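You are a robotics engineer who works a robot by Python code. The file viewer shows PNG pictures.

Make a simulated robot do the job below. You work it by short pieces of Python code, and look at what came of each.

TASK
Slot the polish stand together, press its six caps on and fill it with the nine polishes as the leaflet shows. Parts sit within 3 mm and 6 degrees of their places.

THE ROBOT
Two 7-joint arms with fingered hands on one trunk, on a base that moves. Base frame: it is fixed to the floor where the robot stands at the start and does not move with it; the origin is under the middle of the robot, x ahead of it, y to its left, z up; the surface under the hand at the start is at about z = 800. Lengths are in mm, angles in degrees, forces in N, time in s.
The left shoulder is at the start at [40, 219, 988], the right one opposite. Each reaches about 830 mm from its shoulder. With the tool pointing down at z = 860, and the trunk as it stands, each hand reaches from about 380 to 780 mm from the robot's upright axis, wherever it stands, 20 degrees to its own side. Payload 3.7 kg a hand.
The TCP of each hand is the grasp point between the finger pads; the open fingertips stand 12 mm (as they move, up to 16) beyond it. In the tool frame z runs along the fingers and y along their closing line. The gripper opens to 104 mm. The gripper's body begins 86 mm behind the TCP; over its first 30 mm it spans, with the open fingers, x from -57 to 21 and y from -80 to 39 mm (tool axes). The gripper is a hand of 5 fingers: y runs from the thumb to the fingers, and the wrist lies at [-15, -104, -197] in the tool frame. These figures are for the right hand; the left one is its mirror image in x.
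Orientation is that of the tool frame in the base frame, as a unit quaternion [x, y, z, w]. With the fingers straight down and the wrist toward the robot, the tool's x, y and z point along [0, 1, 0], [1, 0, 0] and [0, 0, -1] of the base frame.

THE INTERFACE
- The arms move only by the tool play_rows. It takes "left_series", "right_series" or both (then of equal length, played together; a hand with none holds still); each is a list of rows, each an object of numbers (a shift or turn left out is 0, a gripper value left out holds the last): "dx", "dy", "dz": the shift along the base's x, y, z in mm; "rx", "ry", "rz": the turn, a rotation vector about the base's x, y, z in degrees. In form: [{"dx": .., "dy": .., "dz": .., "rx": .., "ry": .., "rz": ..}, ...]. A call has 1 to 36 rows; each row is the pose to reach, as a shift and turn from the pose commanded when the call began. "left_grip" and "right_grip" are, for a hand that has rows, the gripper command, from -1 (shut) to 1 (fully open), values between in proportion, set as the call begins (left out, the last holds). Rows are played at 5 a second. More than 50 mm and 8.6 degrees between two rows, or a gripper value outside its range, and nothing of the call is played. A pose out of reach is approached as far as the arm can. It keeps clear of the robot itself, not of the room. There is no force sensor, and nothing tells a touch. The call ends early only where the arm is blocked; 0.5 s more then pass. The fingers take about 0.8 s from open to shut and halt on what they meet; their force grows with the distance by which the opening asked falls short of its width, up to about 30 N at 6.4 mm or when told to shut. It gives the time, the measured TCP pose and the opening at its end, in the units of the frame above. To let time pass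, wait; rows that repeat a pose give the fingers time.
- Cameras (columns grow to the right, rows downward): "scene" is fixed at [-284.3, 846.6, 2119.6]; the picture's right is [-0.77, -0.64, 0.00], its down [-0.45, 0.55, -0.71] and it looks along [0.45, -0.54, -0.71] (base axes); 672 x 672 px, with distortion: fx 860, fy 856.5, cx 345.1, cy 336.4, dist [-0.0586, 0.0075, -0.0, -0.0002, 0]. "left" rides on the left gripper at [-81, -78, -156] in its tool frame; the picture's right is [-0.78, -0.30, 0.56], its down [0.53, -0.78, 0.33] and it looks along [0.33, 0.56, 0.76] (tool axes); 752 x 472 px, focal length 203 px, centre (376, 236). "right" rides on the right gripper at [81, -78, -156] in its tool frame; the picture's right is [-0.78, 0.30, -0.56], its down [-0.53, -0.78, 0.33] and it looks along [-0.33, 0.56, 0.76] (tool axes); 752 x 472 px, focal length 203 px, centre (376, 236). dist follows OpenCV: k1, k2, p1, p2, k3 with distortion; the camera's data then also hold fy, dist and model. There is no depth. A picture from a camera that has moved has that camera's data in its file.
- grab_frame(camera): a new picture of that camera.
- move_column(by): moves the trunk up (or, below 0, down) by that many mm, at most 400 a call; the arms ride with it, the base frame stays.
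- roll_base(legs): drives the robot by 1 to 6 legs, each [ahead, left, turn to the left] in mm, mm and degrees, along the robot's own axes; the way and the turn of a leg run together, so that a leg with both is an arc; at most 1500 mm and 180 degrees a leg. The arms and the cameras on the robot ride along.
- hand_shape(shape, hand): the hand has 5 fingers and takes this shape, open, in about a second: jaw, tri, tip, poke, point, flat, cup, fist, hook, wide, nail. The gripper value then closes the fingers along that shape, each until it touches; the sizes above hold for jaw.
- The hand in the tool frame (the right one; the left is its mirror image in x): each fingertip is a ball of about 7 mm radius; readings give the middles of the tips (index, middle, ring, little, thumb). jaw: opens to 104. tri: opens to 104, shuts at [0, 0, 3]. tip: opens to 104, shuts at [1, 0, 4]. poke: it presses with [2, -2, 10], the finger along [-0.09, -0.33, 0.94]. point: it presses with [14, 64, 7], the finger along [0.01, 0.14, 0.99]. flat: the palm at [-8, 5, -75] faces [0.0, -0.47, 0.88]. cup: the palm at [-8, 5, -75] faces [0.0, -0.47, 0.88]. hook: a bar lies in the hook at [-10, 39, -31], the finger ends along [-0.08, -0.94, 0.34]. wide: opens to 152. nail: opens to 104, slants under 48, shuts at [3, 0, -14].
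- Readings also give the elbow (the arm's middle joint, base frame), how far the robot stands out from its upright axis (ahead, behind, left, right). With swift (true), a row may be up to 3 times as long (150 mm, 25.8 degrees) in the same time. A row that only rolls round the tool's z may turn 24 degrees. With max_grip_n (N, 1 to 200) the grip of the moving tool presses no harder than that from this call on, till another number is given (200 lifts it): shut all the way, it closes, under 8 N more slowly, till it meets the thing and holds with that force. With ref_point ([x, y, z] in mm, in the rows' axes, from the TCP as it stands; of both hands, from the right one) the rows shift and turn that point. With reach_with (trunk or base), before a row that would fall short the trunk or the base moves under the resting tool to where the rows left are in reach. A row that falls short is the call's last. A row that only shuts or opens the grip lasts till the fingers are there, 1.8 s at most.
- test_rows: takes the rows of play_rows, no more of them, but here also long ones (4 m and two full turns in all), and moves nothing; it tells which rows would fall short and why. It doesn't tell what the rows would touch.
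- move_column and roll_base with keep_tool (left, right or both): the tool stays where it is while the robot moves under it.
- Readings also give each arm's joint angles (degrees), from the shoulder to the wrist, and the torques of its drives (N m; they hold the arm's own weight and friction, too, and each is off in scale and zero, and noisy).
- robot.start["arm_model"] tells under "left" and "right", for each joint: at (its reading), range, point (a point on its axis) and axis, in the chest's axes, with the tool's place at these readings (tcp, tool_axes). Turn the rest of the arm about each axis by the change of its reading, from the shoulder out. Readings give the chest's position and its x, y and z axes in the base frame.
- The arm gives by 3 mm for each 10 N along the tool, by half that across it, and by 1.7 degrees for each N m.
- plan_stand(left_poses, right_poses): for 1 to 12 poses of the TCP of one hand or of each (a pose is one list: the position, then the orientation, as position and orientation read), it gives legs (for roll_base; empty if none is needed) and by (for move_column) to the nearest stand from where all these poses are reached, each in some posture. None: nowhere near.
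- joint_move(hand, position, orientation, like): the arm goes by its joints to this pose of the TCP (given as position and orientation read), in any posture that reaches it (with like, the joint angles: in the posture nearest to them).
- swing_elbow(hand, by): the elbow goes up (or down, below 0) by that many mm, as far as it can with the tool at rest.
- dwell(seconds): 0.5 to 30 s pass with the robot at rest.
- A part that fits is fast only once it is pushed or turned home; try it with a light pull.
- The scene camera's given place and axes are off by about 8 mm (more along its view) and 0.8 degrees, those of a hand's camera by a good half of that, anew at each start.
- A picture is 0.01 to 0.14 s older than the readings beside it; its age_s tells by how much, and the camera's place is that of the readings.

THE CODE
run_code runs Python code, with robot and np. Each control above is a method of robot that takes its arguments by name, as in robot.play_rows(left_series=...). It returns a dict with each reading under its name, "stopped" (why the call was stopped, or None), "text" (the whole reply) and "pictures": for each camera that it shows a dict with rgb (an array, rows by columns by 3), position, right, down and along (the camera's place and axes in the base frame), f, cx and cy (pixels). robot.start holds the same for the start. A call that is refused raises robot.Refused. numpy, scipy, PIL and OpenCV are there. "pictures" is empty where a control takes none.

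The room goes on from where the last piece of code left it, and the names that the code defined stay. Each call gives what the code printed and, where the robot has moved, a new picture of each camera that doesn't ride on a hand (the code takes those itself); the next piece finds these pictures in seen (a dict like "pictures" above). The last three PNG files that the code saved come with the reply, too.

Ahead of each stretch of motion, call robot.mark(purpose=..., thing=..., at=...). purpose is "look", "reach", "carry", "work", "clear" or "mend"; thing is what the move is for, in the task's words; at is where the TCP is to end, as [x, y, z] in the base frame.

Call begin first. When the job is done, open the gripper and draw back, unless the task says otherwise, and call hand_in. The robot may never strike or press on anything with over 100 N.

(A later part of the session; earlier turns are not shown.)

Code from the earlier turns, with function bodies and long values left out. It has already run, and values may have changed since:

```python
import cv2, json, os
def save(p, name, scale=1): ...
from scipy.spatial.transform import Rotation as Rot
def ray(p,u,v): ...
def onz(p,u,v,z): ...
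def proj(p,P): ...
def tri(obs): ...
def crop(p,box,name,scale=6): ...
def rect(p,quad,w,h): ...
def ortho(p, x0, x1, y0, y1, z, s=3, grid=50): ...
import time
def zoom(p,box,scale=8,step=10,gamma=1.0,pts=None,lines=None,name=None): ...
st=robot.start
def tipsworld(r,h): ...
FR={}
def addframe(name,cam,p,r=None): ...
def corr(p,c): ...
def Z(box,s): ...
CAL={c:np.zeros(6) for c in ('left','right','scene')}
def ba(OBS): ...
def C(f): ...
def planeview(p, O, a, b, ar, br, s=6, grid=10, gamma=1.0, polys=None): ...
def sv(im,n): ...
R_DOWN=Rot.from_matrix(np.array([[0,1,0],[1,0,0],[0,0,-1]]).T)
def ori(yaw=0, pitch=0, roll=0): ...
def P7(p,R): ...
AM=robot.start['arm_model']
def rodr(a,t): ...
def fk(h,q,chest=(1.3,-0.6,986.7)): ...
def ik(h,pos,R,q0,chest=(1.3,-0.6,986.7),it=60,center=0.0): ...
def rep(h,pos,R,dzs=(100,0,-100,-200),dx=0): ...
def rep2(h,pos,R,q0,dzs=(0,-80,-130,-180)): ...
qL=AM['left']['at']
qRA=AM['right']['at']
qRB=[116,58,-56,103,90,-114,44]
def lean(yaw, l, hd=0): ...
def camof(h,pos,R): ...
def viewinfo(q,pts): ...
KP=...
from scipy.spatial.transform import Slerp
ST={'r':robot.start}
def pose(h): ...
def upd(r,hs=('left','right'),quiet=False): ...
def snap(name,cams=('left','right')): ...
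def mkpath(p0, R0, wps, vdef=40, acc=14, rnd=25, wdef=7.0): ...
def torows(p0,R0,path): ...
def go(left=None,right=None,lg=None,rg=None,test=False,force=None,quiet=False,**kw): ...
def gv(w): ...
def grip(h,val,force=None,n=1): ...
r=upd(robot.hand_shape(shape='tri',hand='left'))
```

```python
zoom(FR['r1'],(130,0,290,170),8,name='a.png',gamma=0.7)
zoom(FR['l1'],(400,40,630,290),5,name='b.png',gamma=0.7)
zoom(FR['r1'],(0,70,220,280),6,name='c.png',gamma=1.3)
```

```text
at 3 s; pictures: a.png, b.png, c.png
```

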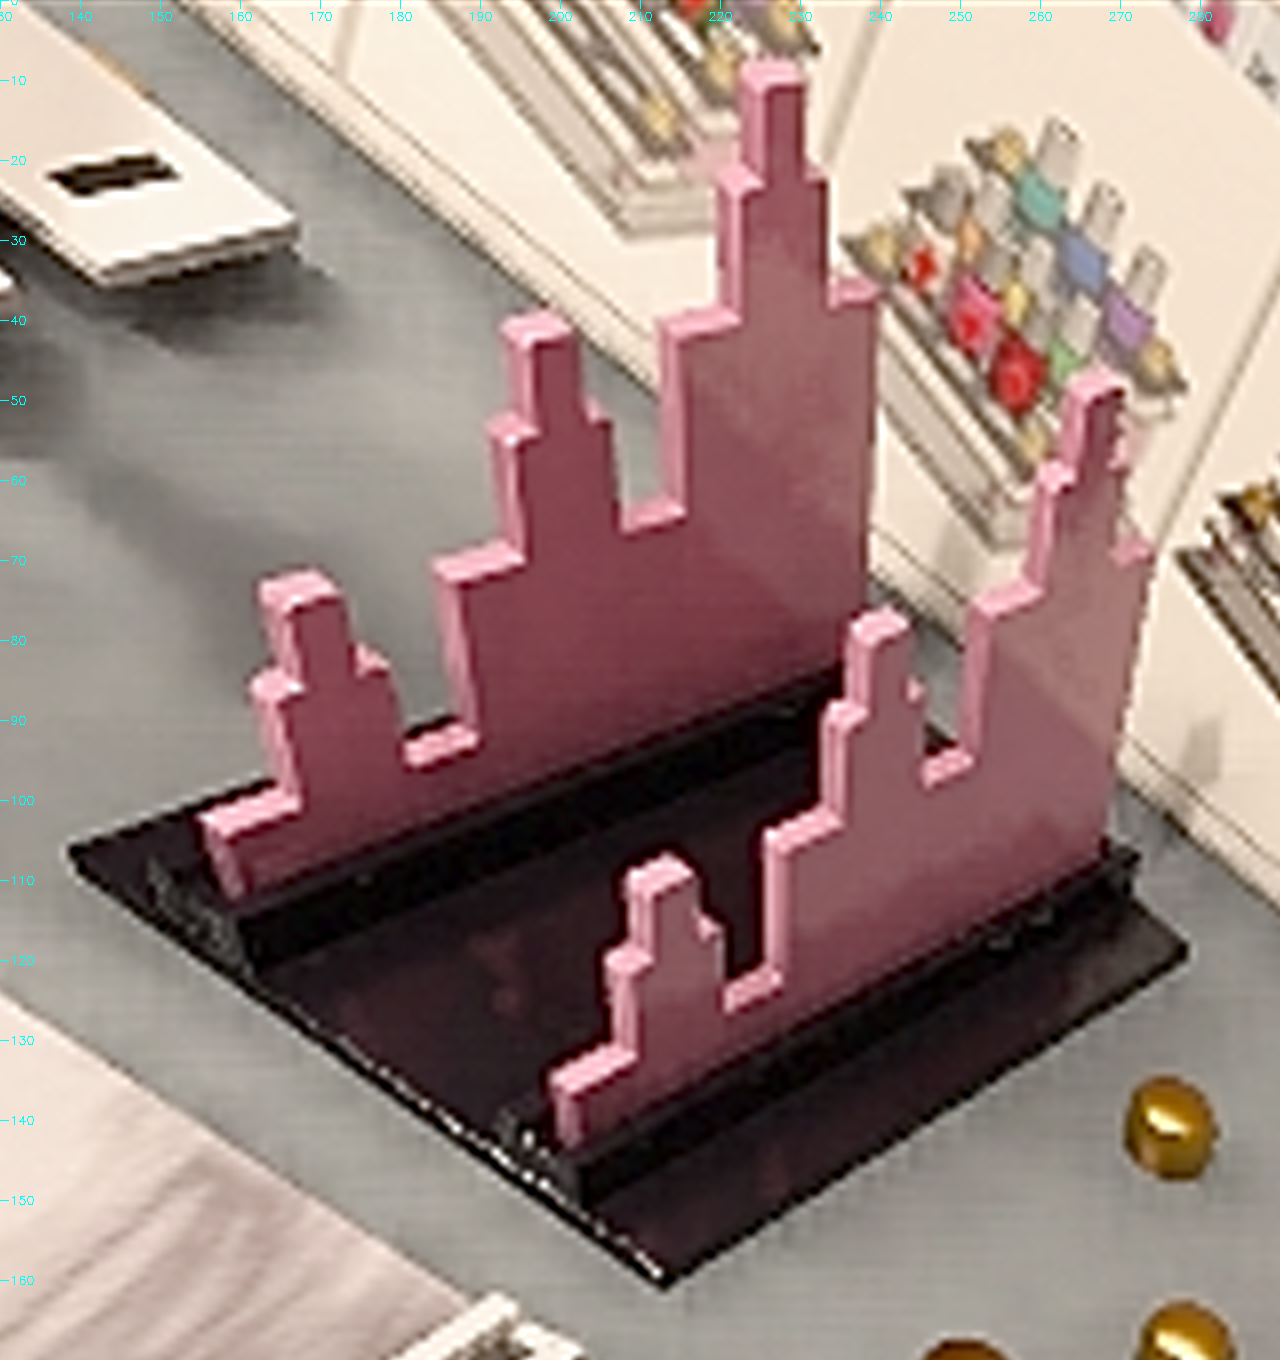

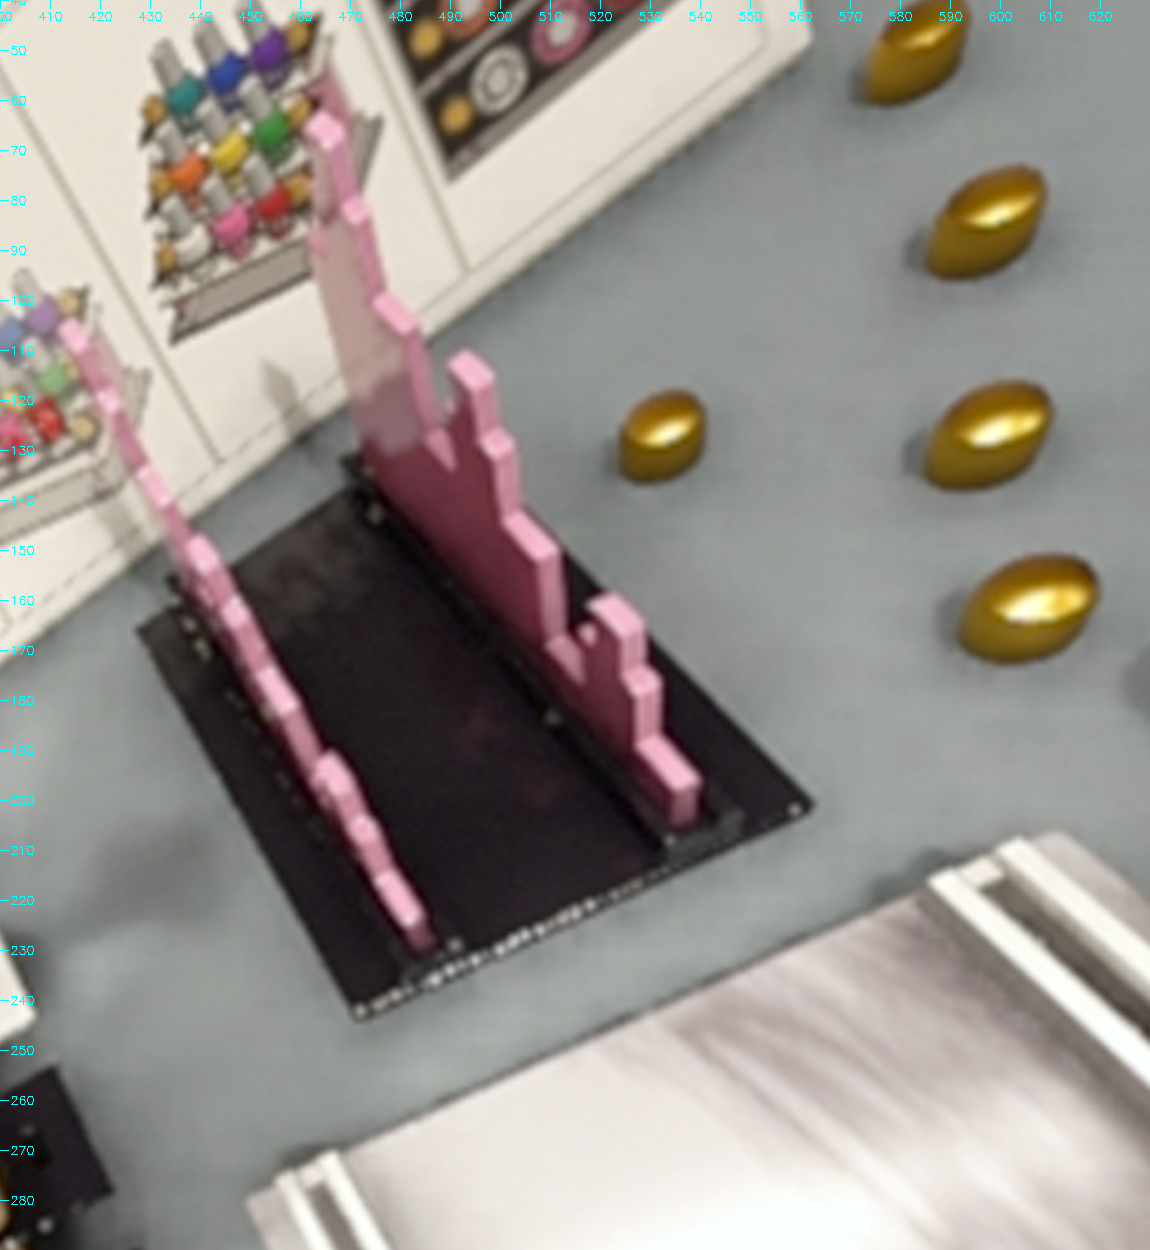

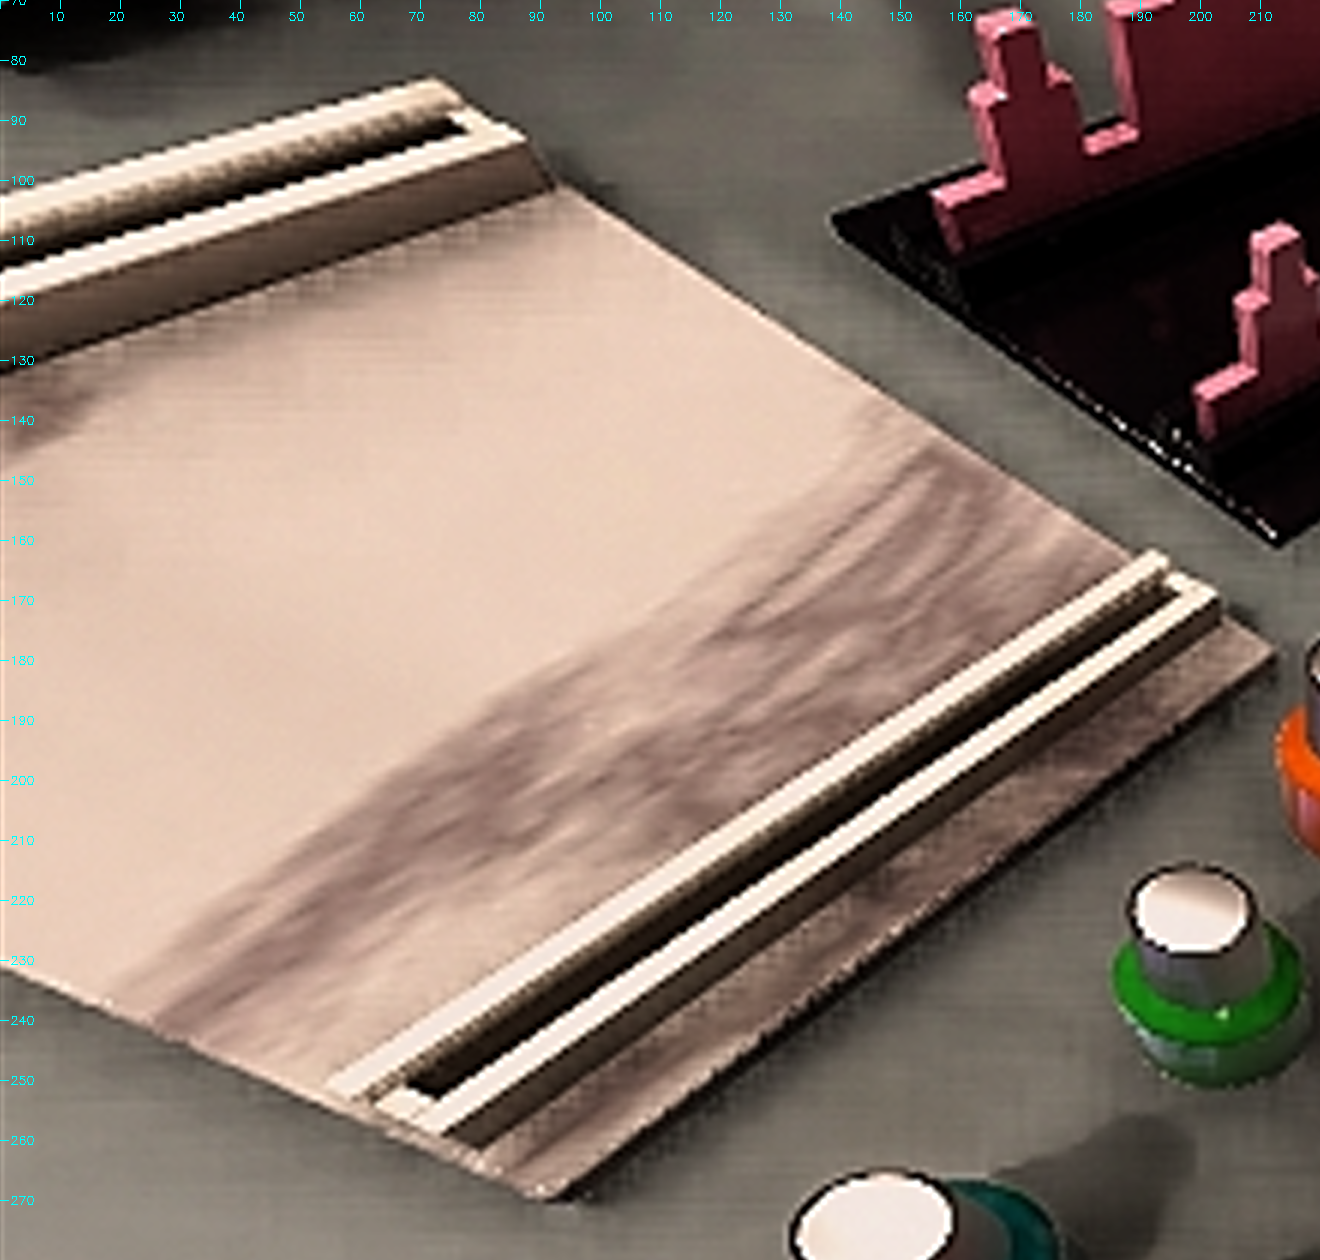

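```python
from scipy.ndimage import map_coordinates, gaussian_filter, gaussian_filter1d
import scipy.sparse as sp
PR=dict(zt=801., bL=151.,bW=164.,bt=6.,gs=128.5,gg=6.,rw=4.5,rh=10.,gl=140.5,eh=7.5,
  sL=138.,sp=46.,h1=22.,rise=30.,pw=18.,hs=21.,tw=10.,ht=35.,ts=4.5,
  wL=157.,wW=41.,wt=3.,wsl=20.,wsw=5.,kL=157.,kW=41.,hd=31.5,hp=37.,
  HL=149.,HW=99.,Ht=3.,Hs=56.5,Hrh=8.)
def setpose(o,p,rpy):
    for k,v in zip(('x','y','z','rx','ry','rz'),list(p)+list(rpy)): PR[o+'.'+k]=float(v)
def getpose(o,P=None):
    P=P or PR; return np.array([P[o+'.x'],P[o+'.y'],P[o+'.z']]),Rot.from_euler('xyz',[P[o+'.rx'],P[o+'.ry'],P[o+'.rz']],degrees=True)
def pv(o): return np.array([PR[o+'.'+k] for k in('x','y','z','rx','ry','rz')])
# origins: base: top face centre; side: bottom centre; strip: top face centre; holder: top of plate
setpose('B',(396.4,-9.1,807.1),(0,0,-2.3)); setpose('sL',(578.3,-1.7,803),(0,0,-4.3)); setpose('sR',(573.8,-57.9,803),(0,0,-4.3)); setpose('H',(576,-29.8,803),(0,0,-4.3))
for o,x,y in(('w1',344.8,175.1),('k1',400,175),('k2',455.2,174.7),('k3',510.2,174.2),('w2',565.3,173.8),('w3',620.5,173.5)): setpose(o,(x,y,815.4),(0,0,-0.4))
def prism(poly,ax,a0,a1,skip=()):
    # poly CCW in the two other axes (cyclic after ax). returns edges (p0,p1,n1,n2)
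    i,j=(ax+1)%3,(ax+2)%3; n=len(poly); E=[]
    def V(q,a): v=np.zeros(3); v[i],v[j],v[ax]=q[0],q[1],a; return v
    e=np.zeros(3); e[ax]=1; N=[]
    for k in range(n):
        d=np.subtract(poly[(k+1)%n],poly[k]); d=d/np.linalg.norm(d); N.append(V((d[1],-d[0]),0))
    for k in range(n):
        a,b=poly[k],poly[(k+1)%n]
        if 'hi' not in skip: E.append((V(a,a1),V(b,a1),e,N[k]))
        if 'lo' not in skip: E.append((V(a,a0),V(b,a0),-e,N[k]))
        if 'side' not in skip: E.append((V(a,a0),V(a,a1),N[k-1],N[k]))
    return E
def rectp(x0,x1,y0,y1): return [(x0,y0),(x1,y0),(x1,y1),(x0,y1)]
def side_poly(P):
    pts=[(-P['sL']/2,0)]
    for k in range(3):
        c=(k-1)*P['sp']; h=P['h1']+k*P['rise']; x0=-P['sL']/2 if k==0 else c-P['sp']/2; x1=P['sL']/2 if k==2 else c+P['sp']/2
        pts+=[(x0,h),(c-P['pw']/2,h),(c-P['pw']/2,h+P['hs']),(c-P['tw']/2,h+P['hs']),(c-P['tw']/2,h+P['ht']),(c+P['tw']/2,h+P['ht']),(c+P['tw']/2,h+P['hs']),(c+P['pw']/2,h+P['hs']),(c+P['pw']/2,h),(x1,h)]
    return pts+[(P['sL']/2,0)]
def shape(kind,P):
    if kind=='s':
        E=prism([(z,x) for x,z in side_poly(P)],1,-P['ts']/2,P['ts']/2); Bx=[]
        for k in range(3):
            c=(k-1)*P['sp']; h=P['h1']+k*P['rise']; t=P['ts']/2
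            Bx+=[(c-P['sp']/2,c+P['sp']/2,-t,t,0,h),(c-P['pw']/2,c+P['pw']/2,-t,t,h,h+P['hs']),(c-P['tw']/2,c+P['tw']/2,-t,t,h+P['hs'],h+P['ht'])]
    elif kind=='B':
        L,W=P['bL']/2,P['bW']/2; E=prism(rectp(-L,L,-W,W),2,-P['bt'],0,('lo','side')); Bx=[(-L,L,-W,W,-P['bt'],0)]
        for sg in(-1,1):
            c=sg*P['gs']/2
            for a,b in((c-P['gg']/2-P['rw'],c-P['gg']/2),(c+P['gg']/2,c+P['gg']/2+P['rw'])):
                E+=prism(rectp(-P['rL']/2,P['rL']/2,a,b),2,0,P['rh'],('lo','side')); Bx.append((-P['rL']/2,P['rL']/2,a,b,0,P['rh']))
            for a,b in((-P['rL']/2,-P['gl']/2),(P['gl']/2,P['rL']/2)): Bx.append((a,b,c-P['gg']/2,c+P['gg']/2,0,P['eh']))
    elif kind=='H':
        L,W=P['HL']/2,P['HW']/2; E=prism(rectp(-L,L,-W,W),2,-P['Ht'],0,('side',)); Bx=[(-L,L,-W,W,-P['Ht'],0)]
        for sg in(-1,1): Bx.append((-L,L,sg*P['Hs']/2-7,sg*P['Hs']/2+7,0,P['Hrh']))
    elif kind=='w':
        L,W=P['wL']/2,P['wW']/2; E=prism(rectp(-W,W,-L,L),2,-P['wt'],0,('side',)); Bx=[(-W,W,-L,L,-P['wt'],0)]
        for sg in(-1,1): E+=prism(rectp(-P['wsl']/2,P['wsl']/2,sg*P['gs']/2-P['wsw']/2,sg*P['gs']/2+P['wsw']/2)[::-1],2,-P['wt'],0,('side','lo'))
    elif kind=='k':
        L,W=P['kL']/2,P['kW']/2; E=prism(rectp(-W,W,-L,L),2,-P['wt'],0,('side',)); Bx=[(-W,W,-L,L,-P['wt'],0)]
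        th=-np.arange(16)*2*np.pi/16
        for c in(-1,0,1): E+=prism([(P['hd']/2*1.013*np.cos(t),c*P['hp']+P['hd']/2*1.013*np.sin(t)) for t in th],2,-P['wt'],0,('side',))
    return np.array(E),np.array(Bx)
PR['rL']=149.
_sc={}
SHK=[k for k in PR if '.' not in k]
def shp(kind,P):
    key=(kind,)+tuple(P[k] for k in SHK)
    if key not in _sc:
        if len(_sc)>3000: _sc.clear()
        _sc[key]=shape(kind,P)
    return _sc[key]
for c in CAL:
    for i in range(6): PR['cal.%s.%d'%(c,i)]=float(CAL[c][i])
    PR['bias.'+c]=0.
def camP(f,P=None):
    P=P or PR; p=FR[f]; q=corr(p,np.array([P['cal.%s.%d'%(p['cam'],i)] for i in range(6)]))
    d=np.array([P.get('fr.%s.%d'%(f,i),0.) for i in range(6)])
    if d.any():
        R=Rot.from_rotvec(np.radians(d[3:])); q['position']=q['position']+d[:3]
        for k in('right','down','along'): q[k]=R.apply(q[k])
    return q
C=camP
def occluded(X,cam,objs,P,eps=0.6):
    occ=np.zeros(len(X),bool)
    for o in objs:
        t,R=getpose(o,P); Rm=R.as_matrix(); Bx=shp(o[0],P)[1]
        a=(X-t)@Rm; c=(cam-t)@Rm; d=c-a; d/=np.linalg.norm(d,axis=1,keepdims=True); d[np.abs(d)<1e-9]=1e-9
        for b in Bx:
            lo=b[0::2]+.12; hi=b[1::2]-.12
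            t0=(lo-a)/d; t1=(hi-a)/d; tn=np.minimum(t0,t1).max(1); tf=np.maximum(t0,t1).min(1)
            occ|=(tf>np.maximum(tn,eps))
    return occ
def samples(f,o,objs,P=None,step=1.5,margin=1.2):
    P=P or PR; cam=camP(f,P); E=shp(o[0],P)[0]; t,R=getpose(o,P); Rm=R.as_matrix()
    A=E[:,0]@Rm.T+t; Bq=E[:,1]@Rm.T+t; v=cam['position']-(A+Bq)/2
    f1=np.einsum('ij,ij->i',E[:,2]@Rm.T,v)>0; f2=np.einsum('ij,ij->i',E[:,3]@Rm.T,v)>0
    front=((A-cam['position'])@cam['along']>15)&((Bq-cam['position'])@cam['along']>15)
    ln=np.linalg.norm(proj(cam,A)-proj(cam,Bq),axis=1); ei=[];tt=[]
    for k in np.nonzero((f1|f2)&front&(ln<1500))[0]:
        mg=margin if not(o[0]=='k' and k>=8) else 0.3
        if ln[k]<2*mg+.3: continue
        n=max(1,int((ln[k]-2*mg)/step)); s=(mg+(np.arange(n)+.5)/n*(ln[k]-2*mg))/ln[k]
        za,zb=(A[k]-cam['position'])@cam['along'],(Bq[k]-cam['position'])@cam['along']
        ei+=[k]*n; tt+=list(s*za/(s*za+(1-s)*zb))
    ei=np.array(ei,int); tt=np.array(tt)
    if len(ei)==0: return None
    X=A[ei]+(Bq-A)[ei]*tt[:,None]; uv=proj(cam,X); H,W=cam['rgb'].shape[:2]
    ok=(uv[:,0]>3)&(uv[:,0]<W-4)&(uv[:,1]>3)&(uv[:,1]<H-4)
    ok&=~occluded(X,cam['position'],[q for q in objs if not(q==o and o[0] in 'wk')],P)
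    d=proj(cam,X+(Bq-A)[ei]*1e-3)-uv; d/=np.linalg.norm(d,axis=1,keepdims=True); nn=np.stack([d[:,1],-d[:,0]],1)
    out=(E[ei,2]+E[ei,3])@Rm.T; sg=np.sign(np.einsum('ij,ij->i',proj(cam,X+out*.01)-uv,nn)); nn*=np.where(sg==0,1,sg)[:,None]
    return dict(ei=ei[ok],t=tt[ok],uv=uv[ok],n=nn[ok],sil=(f1^f2)[ei][ok],X=X[ok])
def overlay(f,objs,box,scale=6,gamma=0.8,name=None,meas=None,P=None,step=10):
    im=zoom(FR[f],box,scale,gamma=gamma,step=step)
    for o in objs:
        s=samples(f,o,objs,P,step=0.8,margin=0.05)
        if s is None: continue
        for u,v in s['uv']: cv2.circle(im,(int((u-box[0])*scale*16),int((v-box[1])*scale*16)),12,(0,255,0),-1,cv2.LINE_AA,4)
    if meas is not None:
        for m in meas:
            if m['f']==f:
                for u,v in m['m']: cv2.circle(im,(int((u-box[0])*scale*16),int((v-box[1])*scale*16)),18,(0,80,255),-1,cv2.LINE_AA,4)
    if name: sv(im,name)
    return im
ALL=['B','H','sL','sR','w1','k1','k2','k3','w2','w3']
overlay('r1',ALL,(0,0,290,280),5,name='a.png'); overlay('l1',ALL,(330,40,752,472),3,name='b.png')
```

```text
at 3 s; pictures: a.png, b.png
```

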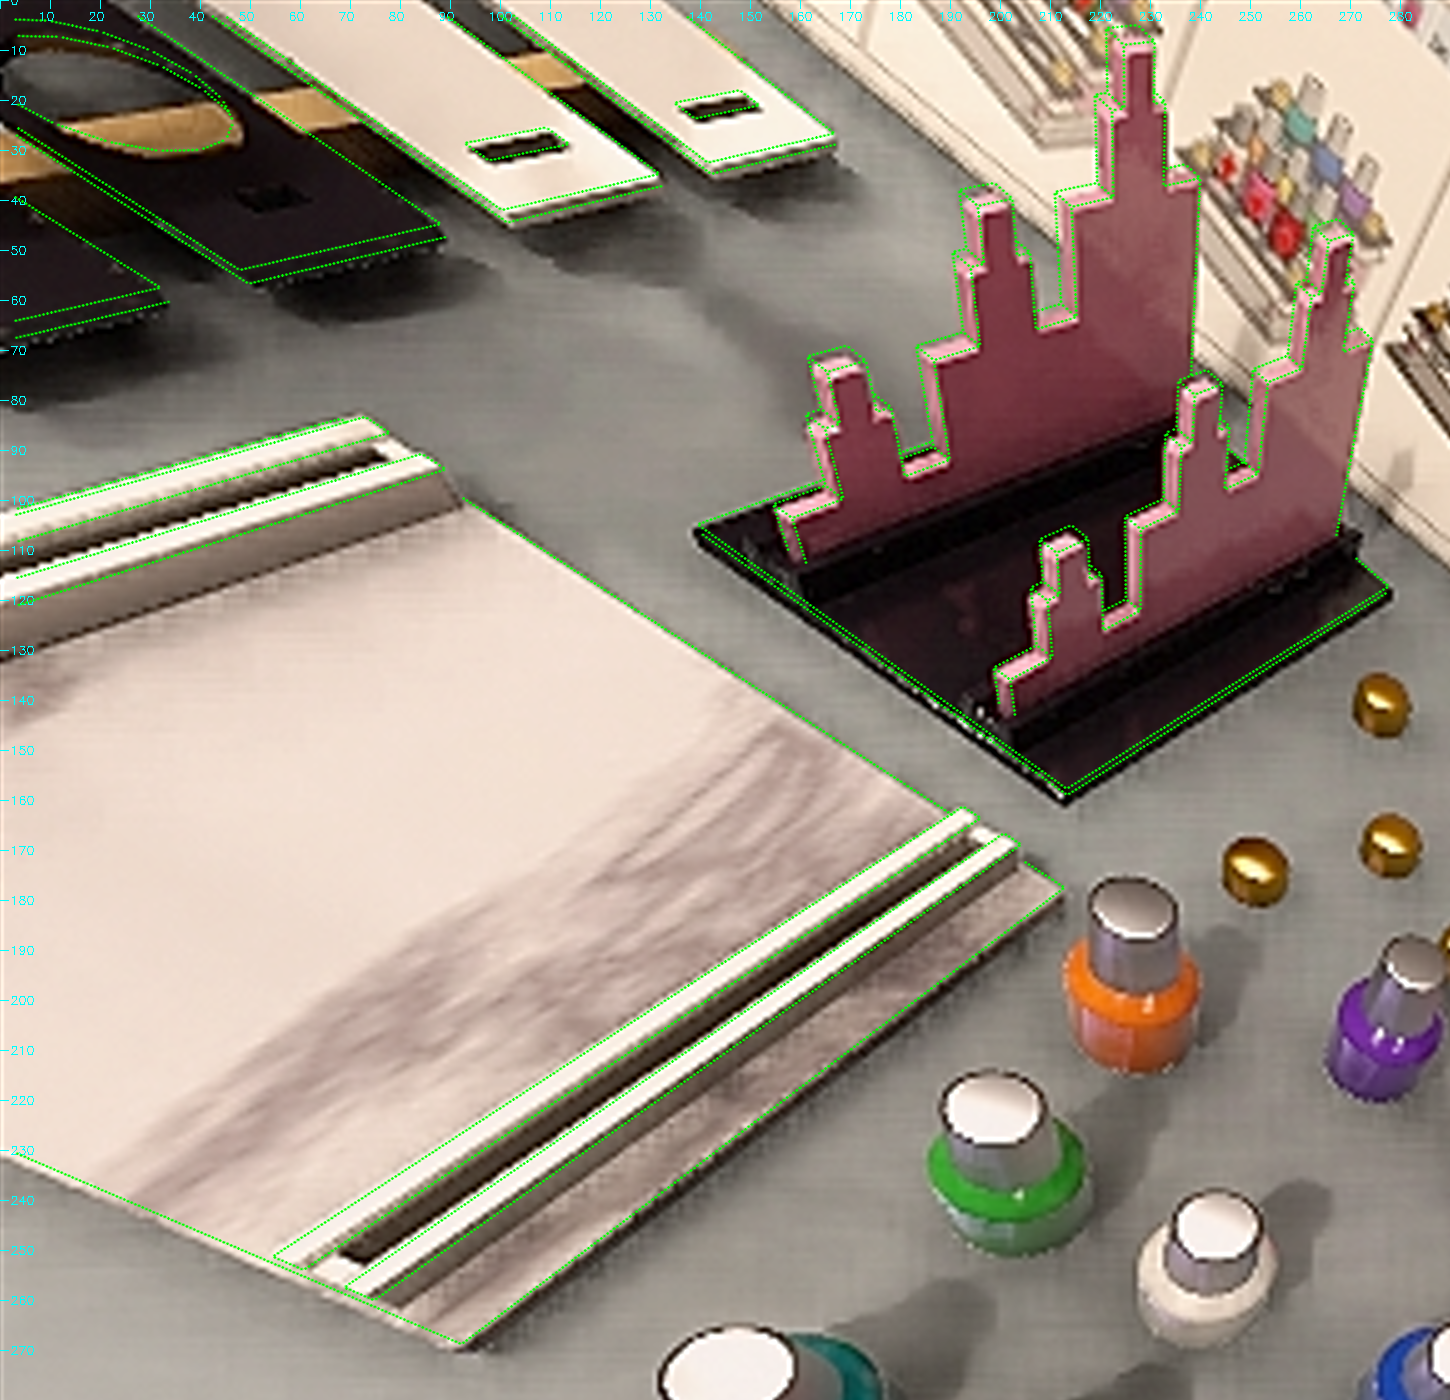

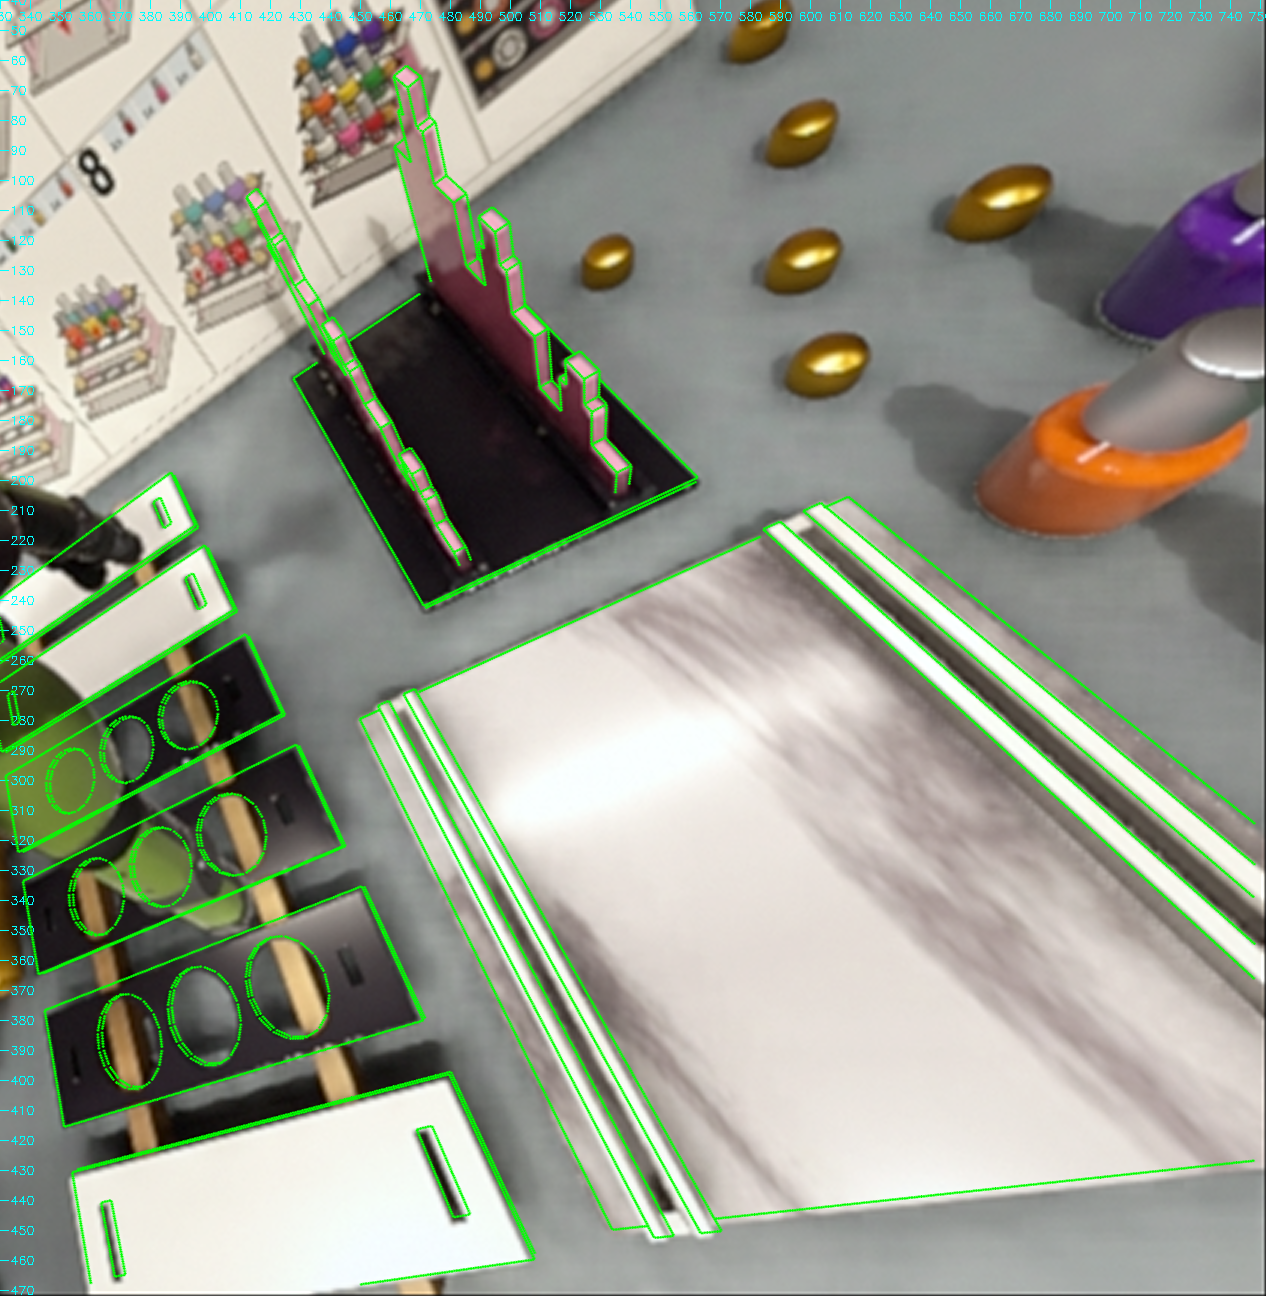

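```python
def sig(f,kind):
    p=FR[f]; key='sig_'+('s' if kind=='s' else 'l')
    if key not in p:
        a=p['rgb'].astype(float); p[key]=(a[...,0]-a[...,1]+.5*(a[...,2]-a[...,1]))*1.5 if kind=='s' else a.mean(2)
    return p[key]
def capsule_mask(m,cam,A,B,ra,rb):
    for t in np.linspace(0,1,25):
        X=A+(B-A)*t; z=(X-cam['position'])@cam['along']
        if z<20: continue
        uv=proj(cam,X); d=np.linalg.norm(X-cam['position']); r=(ra+(rb-ra)*t)*cam['f']*d/z**2
        if np.abs(uv).max()<3000: cv2.circle(m,(int(uv[0]),int(uv[1])),int(r+1.5),1,-1)
def handmask(f):
    p=FR[f]
    if 'mask' in p: return p['mask']
    m=np.zeros(p['rgb'].shape[:2],np.uint8)
    if p['cam']!='scene':
        poly=np.array([(0,295),(80,285),(190,270),(300,193),(335,193),(342,230),(335,250),(312,312),(265,378),(250,420),(215,472),(0,472)],float)
        if p['cam']=='right': poly[:,0]=752-poly[:,0]
        cv2.fillPoly(m,[poly.astype(np.int32)],1)
    cam=camP(f)
    for h,(t,q,tips) in p.get('hands',{}).items():
        R=Rot.from_quat(q); sx=-1 if h=='left' else 1; W=lambda v:R.apply(np.array(v,float))+t
        capsule_mask(m,cam,W((sx*4,-48,-85)),W(tips[4]+np.array([0,-4,-40])),20,13); capsule_mask(m,cam,W(tips[4]+np.array([0,-4,-40])),W(tips[4]),13,10)
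        for i in range(4):
            kn=np.array([sx*(14-20*i),32,-72.]); mid=np.array([(kn[0]+tips[i][0])/2,max(tips[i][1]*.5+32,30),min(-35,tips[i][2])])
            capsule_mask(m,cam,W(kn),W(mid),13,11); capsule_mask(m,cam,W(mid),W(tips[i]),11,9)
        if h!=p['cam']: capsule_mask(m,cam,W((-sx*15,0,-85)),W((-sx*15,-104,-197)),45,45)
    for poly in p.get('xmask',[]): cv2.fillPoly(m,[np.array(poly,np.int32)],1)
    p['mask']=m; return m
def sethands(f,r): FR[f]['hands']={h:(np.array(r[h+'_position'],float),np.array(r[h+'_orientation'],float),np.array(r[h+'_fingertips'],float)) for h in('left','right')}
for f in('l0','r0'): sethands(f,st)
for f in('l1','r1'): sethands(f,ST['r'])
def measure(f,o,objs,rng=2.5,P=None,thr=7):
    s=samples(f,o,objs,P)
    if s is None or len(s['ei'])==0: return None
    kind=o[0]; E=shp(kind,P or PR)[0]; t,R=getpose(o,P); cam=camP(f,P)
    if kind in 'skH': keep=s['sil'].copy()
    else:
        top=E[s['ei'],2,2]>0.9; th=PR['wt'] if kind=='w' else np.where(s['ei']<4,PR['bt'],PR['rh'])[:,None]
        wpx=np.einsum('ij,ij->i',proj(cam,s['X']-th*R.apply([0,0,1.]))-s['uv'],s['n'])
        keep=top&((wpx<0.4)|(wpx>2.2))
        if kind=='B': keep&=~np.isin(s['ei'],[6,8,14,16])|(wpx<0.4)
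    keep&=handmask(f)[s['uv'][:,1].round().astype(int),s['uv'][:,0].round().astype(int)]==0
    s={k:v[keep] for k,v in s.items()}
    if len(s['ei'])==0: return None
    I=sig(f,kind); off=np.arange(-rng-1.5,rng+1.51,.25); tn=np.stack([-s['n'][:,1],s['n'][:,0]],1); pr=0
    for a in(-.7,0,.7):
        q=s['uv'][:,None]+off[None,:,None]*s['n'][:,None]+a*tn[:,None]; pr=pr+map_coordinates(I,[q[...,1],q[...,0]],order=1,mode='nearest')/3
    g=gaussian_filter1d(pr,2.2,axis=1,order=1,mode='nearest')*4*(1 if kind in 'kH' else -1)
    pk=np.zeros_like(g,bool); pk[:,1:-1]=(g[:,1:-1]>=g[:,2:])&(g[:,1:-1]>g[:,:-2]); pk&=np.abs(off)<=rng
    sc=np.where(pk,g*np.exp(-.5*(off/rng)**2),-1); j=sc.argmax(1); ii=np.arange(len(j)); j=np.clip(j,1,len(off)-2)
    ok=(sc[ii,j]>0)&(g[ii,j]>thr); den=g[ii,j-1]-2*g[ii,j]+g[ii,j+1]; d=off[j]+.25*.5*(g[ii,j-1]-g[ii,j+1])/np.where(np.abs(den)<1e-9,-1,den)
    if ok.sum()==0: return None
    pol=0 if kind=='s' else (1 if kind in 'wB' else -1)
    return dict(f=f,o=o,ei=s['ei'][ok],t=s['t'][ok],n=s['n'][ok],m=(s['uv']+d[:,None]*s['n'])[ok],pol=pol,w=np.clip(g[ii,j][ok]/20,.4,1),tot=len(ok))
def mres(m,P,cams):
    E=shp(m['o'][0],P)[0]; t,R=getpose(m['o'],P); X=E[m['ei'],0]+(E[m['ei'],1]-E[m['ei'],0])*m['t'][:,None]
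    return np.einsum('ij,ij->i',proj(cams[m['f']],X@R.as_matrix().T+t)-m['m'],m['n'])+m['pol']*P['bias.'+FR[m['f']]['cam']]
def solve(views,free,rngs=(3,2,1.5,1.5),extra=None,sg=0.6,verbose=True,P=None):
    # views: {frame:(objects to measure, occluders)}; free: {name:(prior mean or None,sigma)}
    P=PR if P is None else P; names=list(free)
    for k in names: P.setdefault(k,0.)
    mu=np.array([P[k] if free[k][0] is None else free[k][0] for k in names]); sd=np.array([free[k][1] for k in names])
    for rng in rngs:
        M=[m for f,(os_,oc) in views.items() for o in os_ for m in [measure(f,o,oc,rng,P)] if m is not None]
        for it in range(3):
            cams={f:camP(f,P) for f in views}; r0_=[mres(m,P,cams) for m in M]; ofs=np.r_[0,np.cumsum([len(r) for r in r0_])]
            r=np.concatenate(r0_); J=np.zeros((len(r),len(names))); ex=extra(P) if extra else np.zeros(0); Je=np.zeros((len(ex),len(names)))
            for c,k in enumerate(names):
                Q=dict(P); Q[k]+=.01; a=k.split('.'); cq=cams
                if a[0]=='cal': sel=[i for i,m in enumerate(M) if FR[m['f']]['cam']==a[1]]; cq={f:camP(f,Q) if FR[f]['cam']==a[1] else cams[f] for f in views}
                elif a[0]=='fr': sel=[i for i,m in enumerate(M) if m['f']==a[1]]; cq=dict(cams); cq[a[1]]=camP(a[1],Q)
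                elif len(a)==2 and a[0]!='bias': sel=[i for i,m in enumerate(M) if m['o']==a[0]]
                else: sel=range(len(M))
                for i in sel: J[ofs[i]:ofs[i+1],c]=(mres(M[i],Q,cq)-r0_[i])/.01
                if extra: Je[:,c]=(extra(Q)-ex)/.01
            w=np.concatenate([m['w'] for m in M])/sg/np.sqrt(1+(r/(.22*rng+.05))**2); x=np.array([P[k] for k in names])
            A=np.vstack([J*w[:,None],Je,np.diag(1/sd)]); b=np.r_[r*w,ex,(x-mu)/sd]
            Hh=A.T@A; dx=-np.linalg.solve(Hh,A.T@b)
            for k,v in zip(names,x+dx): P[k]=float(v)
    cov=np.sqrt(np.diag(np.linalg.inv(Hh)))
    if verbose:
        cams={f:camP(f,P) for f in views}
        for f in views: print(f,' '.join('%s:%d/%d(%.2f)'%(m['o'],len(m['ei']),m['tot'],np.median(np.abs(mres(m,P,cams)))) for m in M if m['f']==f))
    return M,dict(zip(names,cov))
def fpose(o,sp_=5,sr=3,keys=('x','y','z','rx','ry','rz')): return {o+'.'+k:(None,sp_ if len(k)==1 else sr) for k in keys}
def fframe(f,sp_=.8,sr=.08): return {'fr.%s.%d'%(f,i):(0,sp_ if i<3 else sr) for i in range(6)}
def fcal(c): return {**{'cal.%s.%d'%(c,i):(0,3 if i<3 else .35) for i in range(6)},'bias.'+c:(0,.3)}
STR=['w1','k1','k2','k3','w2','w3']
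def tie(P):
    z=np.array([P[o+'.z'] for o in STR]); return np.r_[(z-z.mean())/.05,(P['sL.z']-P['sR.z'])/.1,(P['sL.z']-P['H.z'])/.1]
free={}
for f in('l0','r0','l1','r1'): free.update(fframe(f))
for c in('left','right'): free.update(fcal(c))
for o in ALL: free.update(fpose(o,keys=('x','y','z','rz')))
for o in('sL','sR'): free.update(fpose(o,sr=1,keys=('rx',)))
for k in 'bL bW gs gg rw rh rL sL sp h1 rise pw hs tw ht ts wL wW wsl wsw kL kW hd hp HL HW Ht wt'.split(): free[k]=(None,2)
t0=time.time(); V0={f:(ALL,ALL) for f in('l0','r0','l1','r1')}
M,cov=solve(V0,free,extra=tie); print(time.time()-t0)
def report(objs,cov=None):
    for o in objs: print(o,pv(o).round(2),'' if cov is None else [round(cov.get(o+'.'+k,0),2) for k in('x','y','z','rx','ry','rz')])
def repcal(fs=()):
    for c in('left','right'): print(c,np.round([PR['cal.%s.%d'%(c,i)] for i in range(6)],2),round(PR['bias.'+c],2))
    for f in fs: print(f,np.round([PR.get('fr.%s.%d'%(f,i),0) for i in range(6)],2))
print({k:round(PR[k],2) for k in SHK}); report(ALL,cov); repcal(V0)
overlay('r1',ALL,(0,0,290,280),5,name='a.png',meas=M); overlay('l1',ALL,(330,40,752,472),3,name='b.png',meas=M)
```

```text
l0 B:845/889(0.09) H:144/158(0.06) sL:52/54(0.22) sR:62/68(0.24) w1:170/170(0.07) k1:145/219(0.21) k2:58/123(0.27) k3:139/152(0.11) w2:77/77(0.05) w3:69/69(0.07)
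r0 
l1 B:1116/1157(0.10) H:173/195(0.05) sL:106/117(0.29) sR:143/158(0.19) w1:94/94(0.07) k1:225/294(0.15) k2:64/91(0.24) k3:105/140(0.15) w2:50/55(0.06) w3:14/14(0.04)
r1 
4.98810887336731
{'zt': 801.0, 'bL': 151.53, 'bW': 163.08, 'bt': 6.0, 'gs': 128.27, 'gg': 6.15, 'rw': 3.93, 'rh': 12.84, 'gl': 140.5, 'eh': 7.5, 'sL': 137.56, 'sp': 46.86, 'h1': 20.4, 'rise': 30.02, 'pw': 19.57, 'hs': 20.16, 'tw': 9.42, 'ht': 33.79, 'ts': 3.64, 'wL': 156.35, 'wW': 40.19, 'wt': 3.09, 'wsl': 20.51, 'wsw': 4.99, 'kL': 156.07, 'kW': 39.58, 'hd': 30.21, 'hp': 37.91, 'HL': 148.57, 'HW': 99.27, 'Ht': 2.94, 'Hs': 56.5, 'Hrh': 8.0, 'rL': 147.08}
B [395.82  -8.69 805.5    0.     0.    -2.57] [np.float64(1.52), np.float64(1.52), np.float64(1.54), 0, 0, np.float64(0.29)]
H [575.63 -30.27 802.51   0.     0.    -4.71] [np.float64(1.64), np.float64(1.55), np.float64(1.6), 0, 0, np.float64(0.31)]
sL [ 5.7846e+02 -4.2400e+00  8.0251e+02 -5.9000e-01  0.0000e+00 -4.7600e+00] [np.float64(1.8), np.float64(1.54), np.float64(1.61), np.float64(0.21), 0, np.float64(0.33)]
sR [ 5.7383e+02 -5.9310e+01  8.0250e+02  2.2000e-01  0.0000e+00 -4.3500e+00] [np.float64(1.74), np.float64(1.61), np.float64(1.61), np.float64(0.23), 0, np.float64(0.37)]
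w1 [ 3.4512e+02  1.7566e+02  8.1509e+02  0.0000e+00  0.0000e+00 -4.7000e-01] [np.float64(1.58), np.float64(1.62), np.float64(1.47), 0, 0, np.float64(0.3)]
k1 [ 4.0010e+02  1.7475e+02  8.1510e+02  0.0000e+00  0.0000e+00 -5.5000e-01] [np.float64(1.52), np.float64(1.52), np.float64(1.47), 0, 0, np.float64(0.3)]
k2 [ 4.5553e+02  1.7441e+02  8.1509e+02  0.0000e+00  0.0000e+00 -7.9000e-01] [np.float64(1.52), np.float64(1.47), np.float64(1.47), 0, 0, np.float64(0.48)]
k3 [ 5.1029e+02  1.7389e+02  8.1509e+02  0.0000e+00  0.0000e+00 -7.2000e-01] [np.float64(1.51), np.float64(1.47), np.float64(1.47), 0, 0, np.float64(0.34)]
w2 [ 5.6563e+02  1.7349e+02  8.1509e+02  0.0000e+00  0.0000e+00 -6.8000e-01] [np.float64(1.55), np.float64(1.52), np.float64(1.47), 0, 0, np.float64(0.36)]
w3 [ 6.2037e+02  1.7293e+02  8.1509e+02  0.0000e+00  0.0000e+00 -6.7000e-01] [np.float64(1.63), np.float64(1.63), np.float64(1.47), 0, 0, np.float64(0.41)]
left [-2.39  0.48 -0.79  0.14 -0.5  -0.06] 0.22
right [0. 0. 0. 0. 0. 0.] 0.0
l0 [-0.25  0.22  0.74  0.01 -0.03  0.04]
r0 [0. 0. 0. 0. 0. 0.]
l1 [ 0.24 -0.09 -0.61  0.01  0.01 -0.04]
r1 [0. 0. 0. 0. 0. 0.]
at 3 s; pictures: a.png, b.png
```

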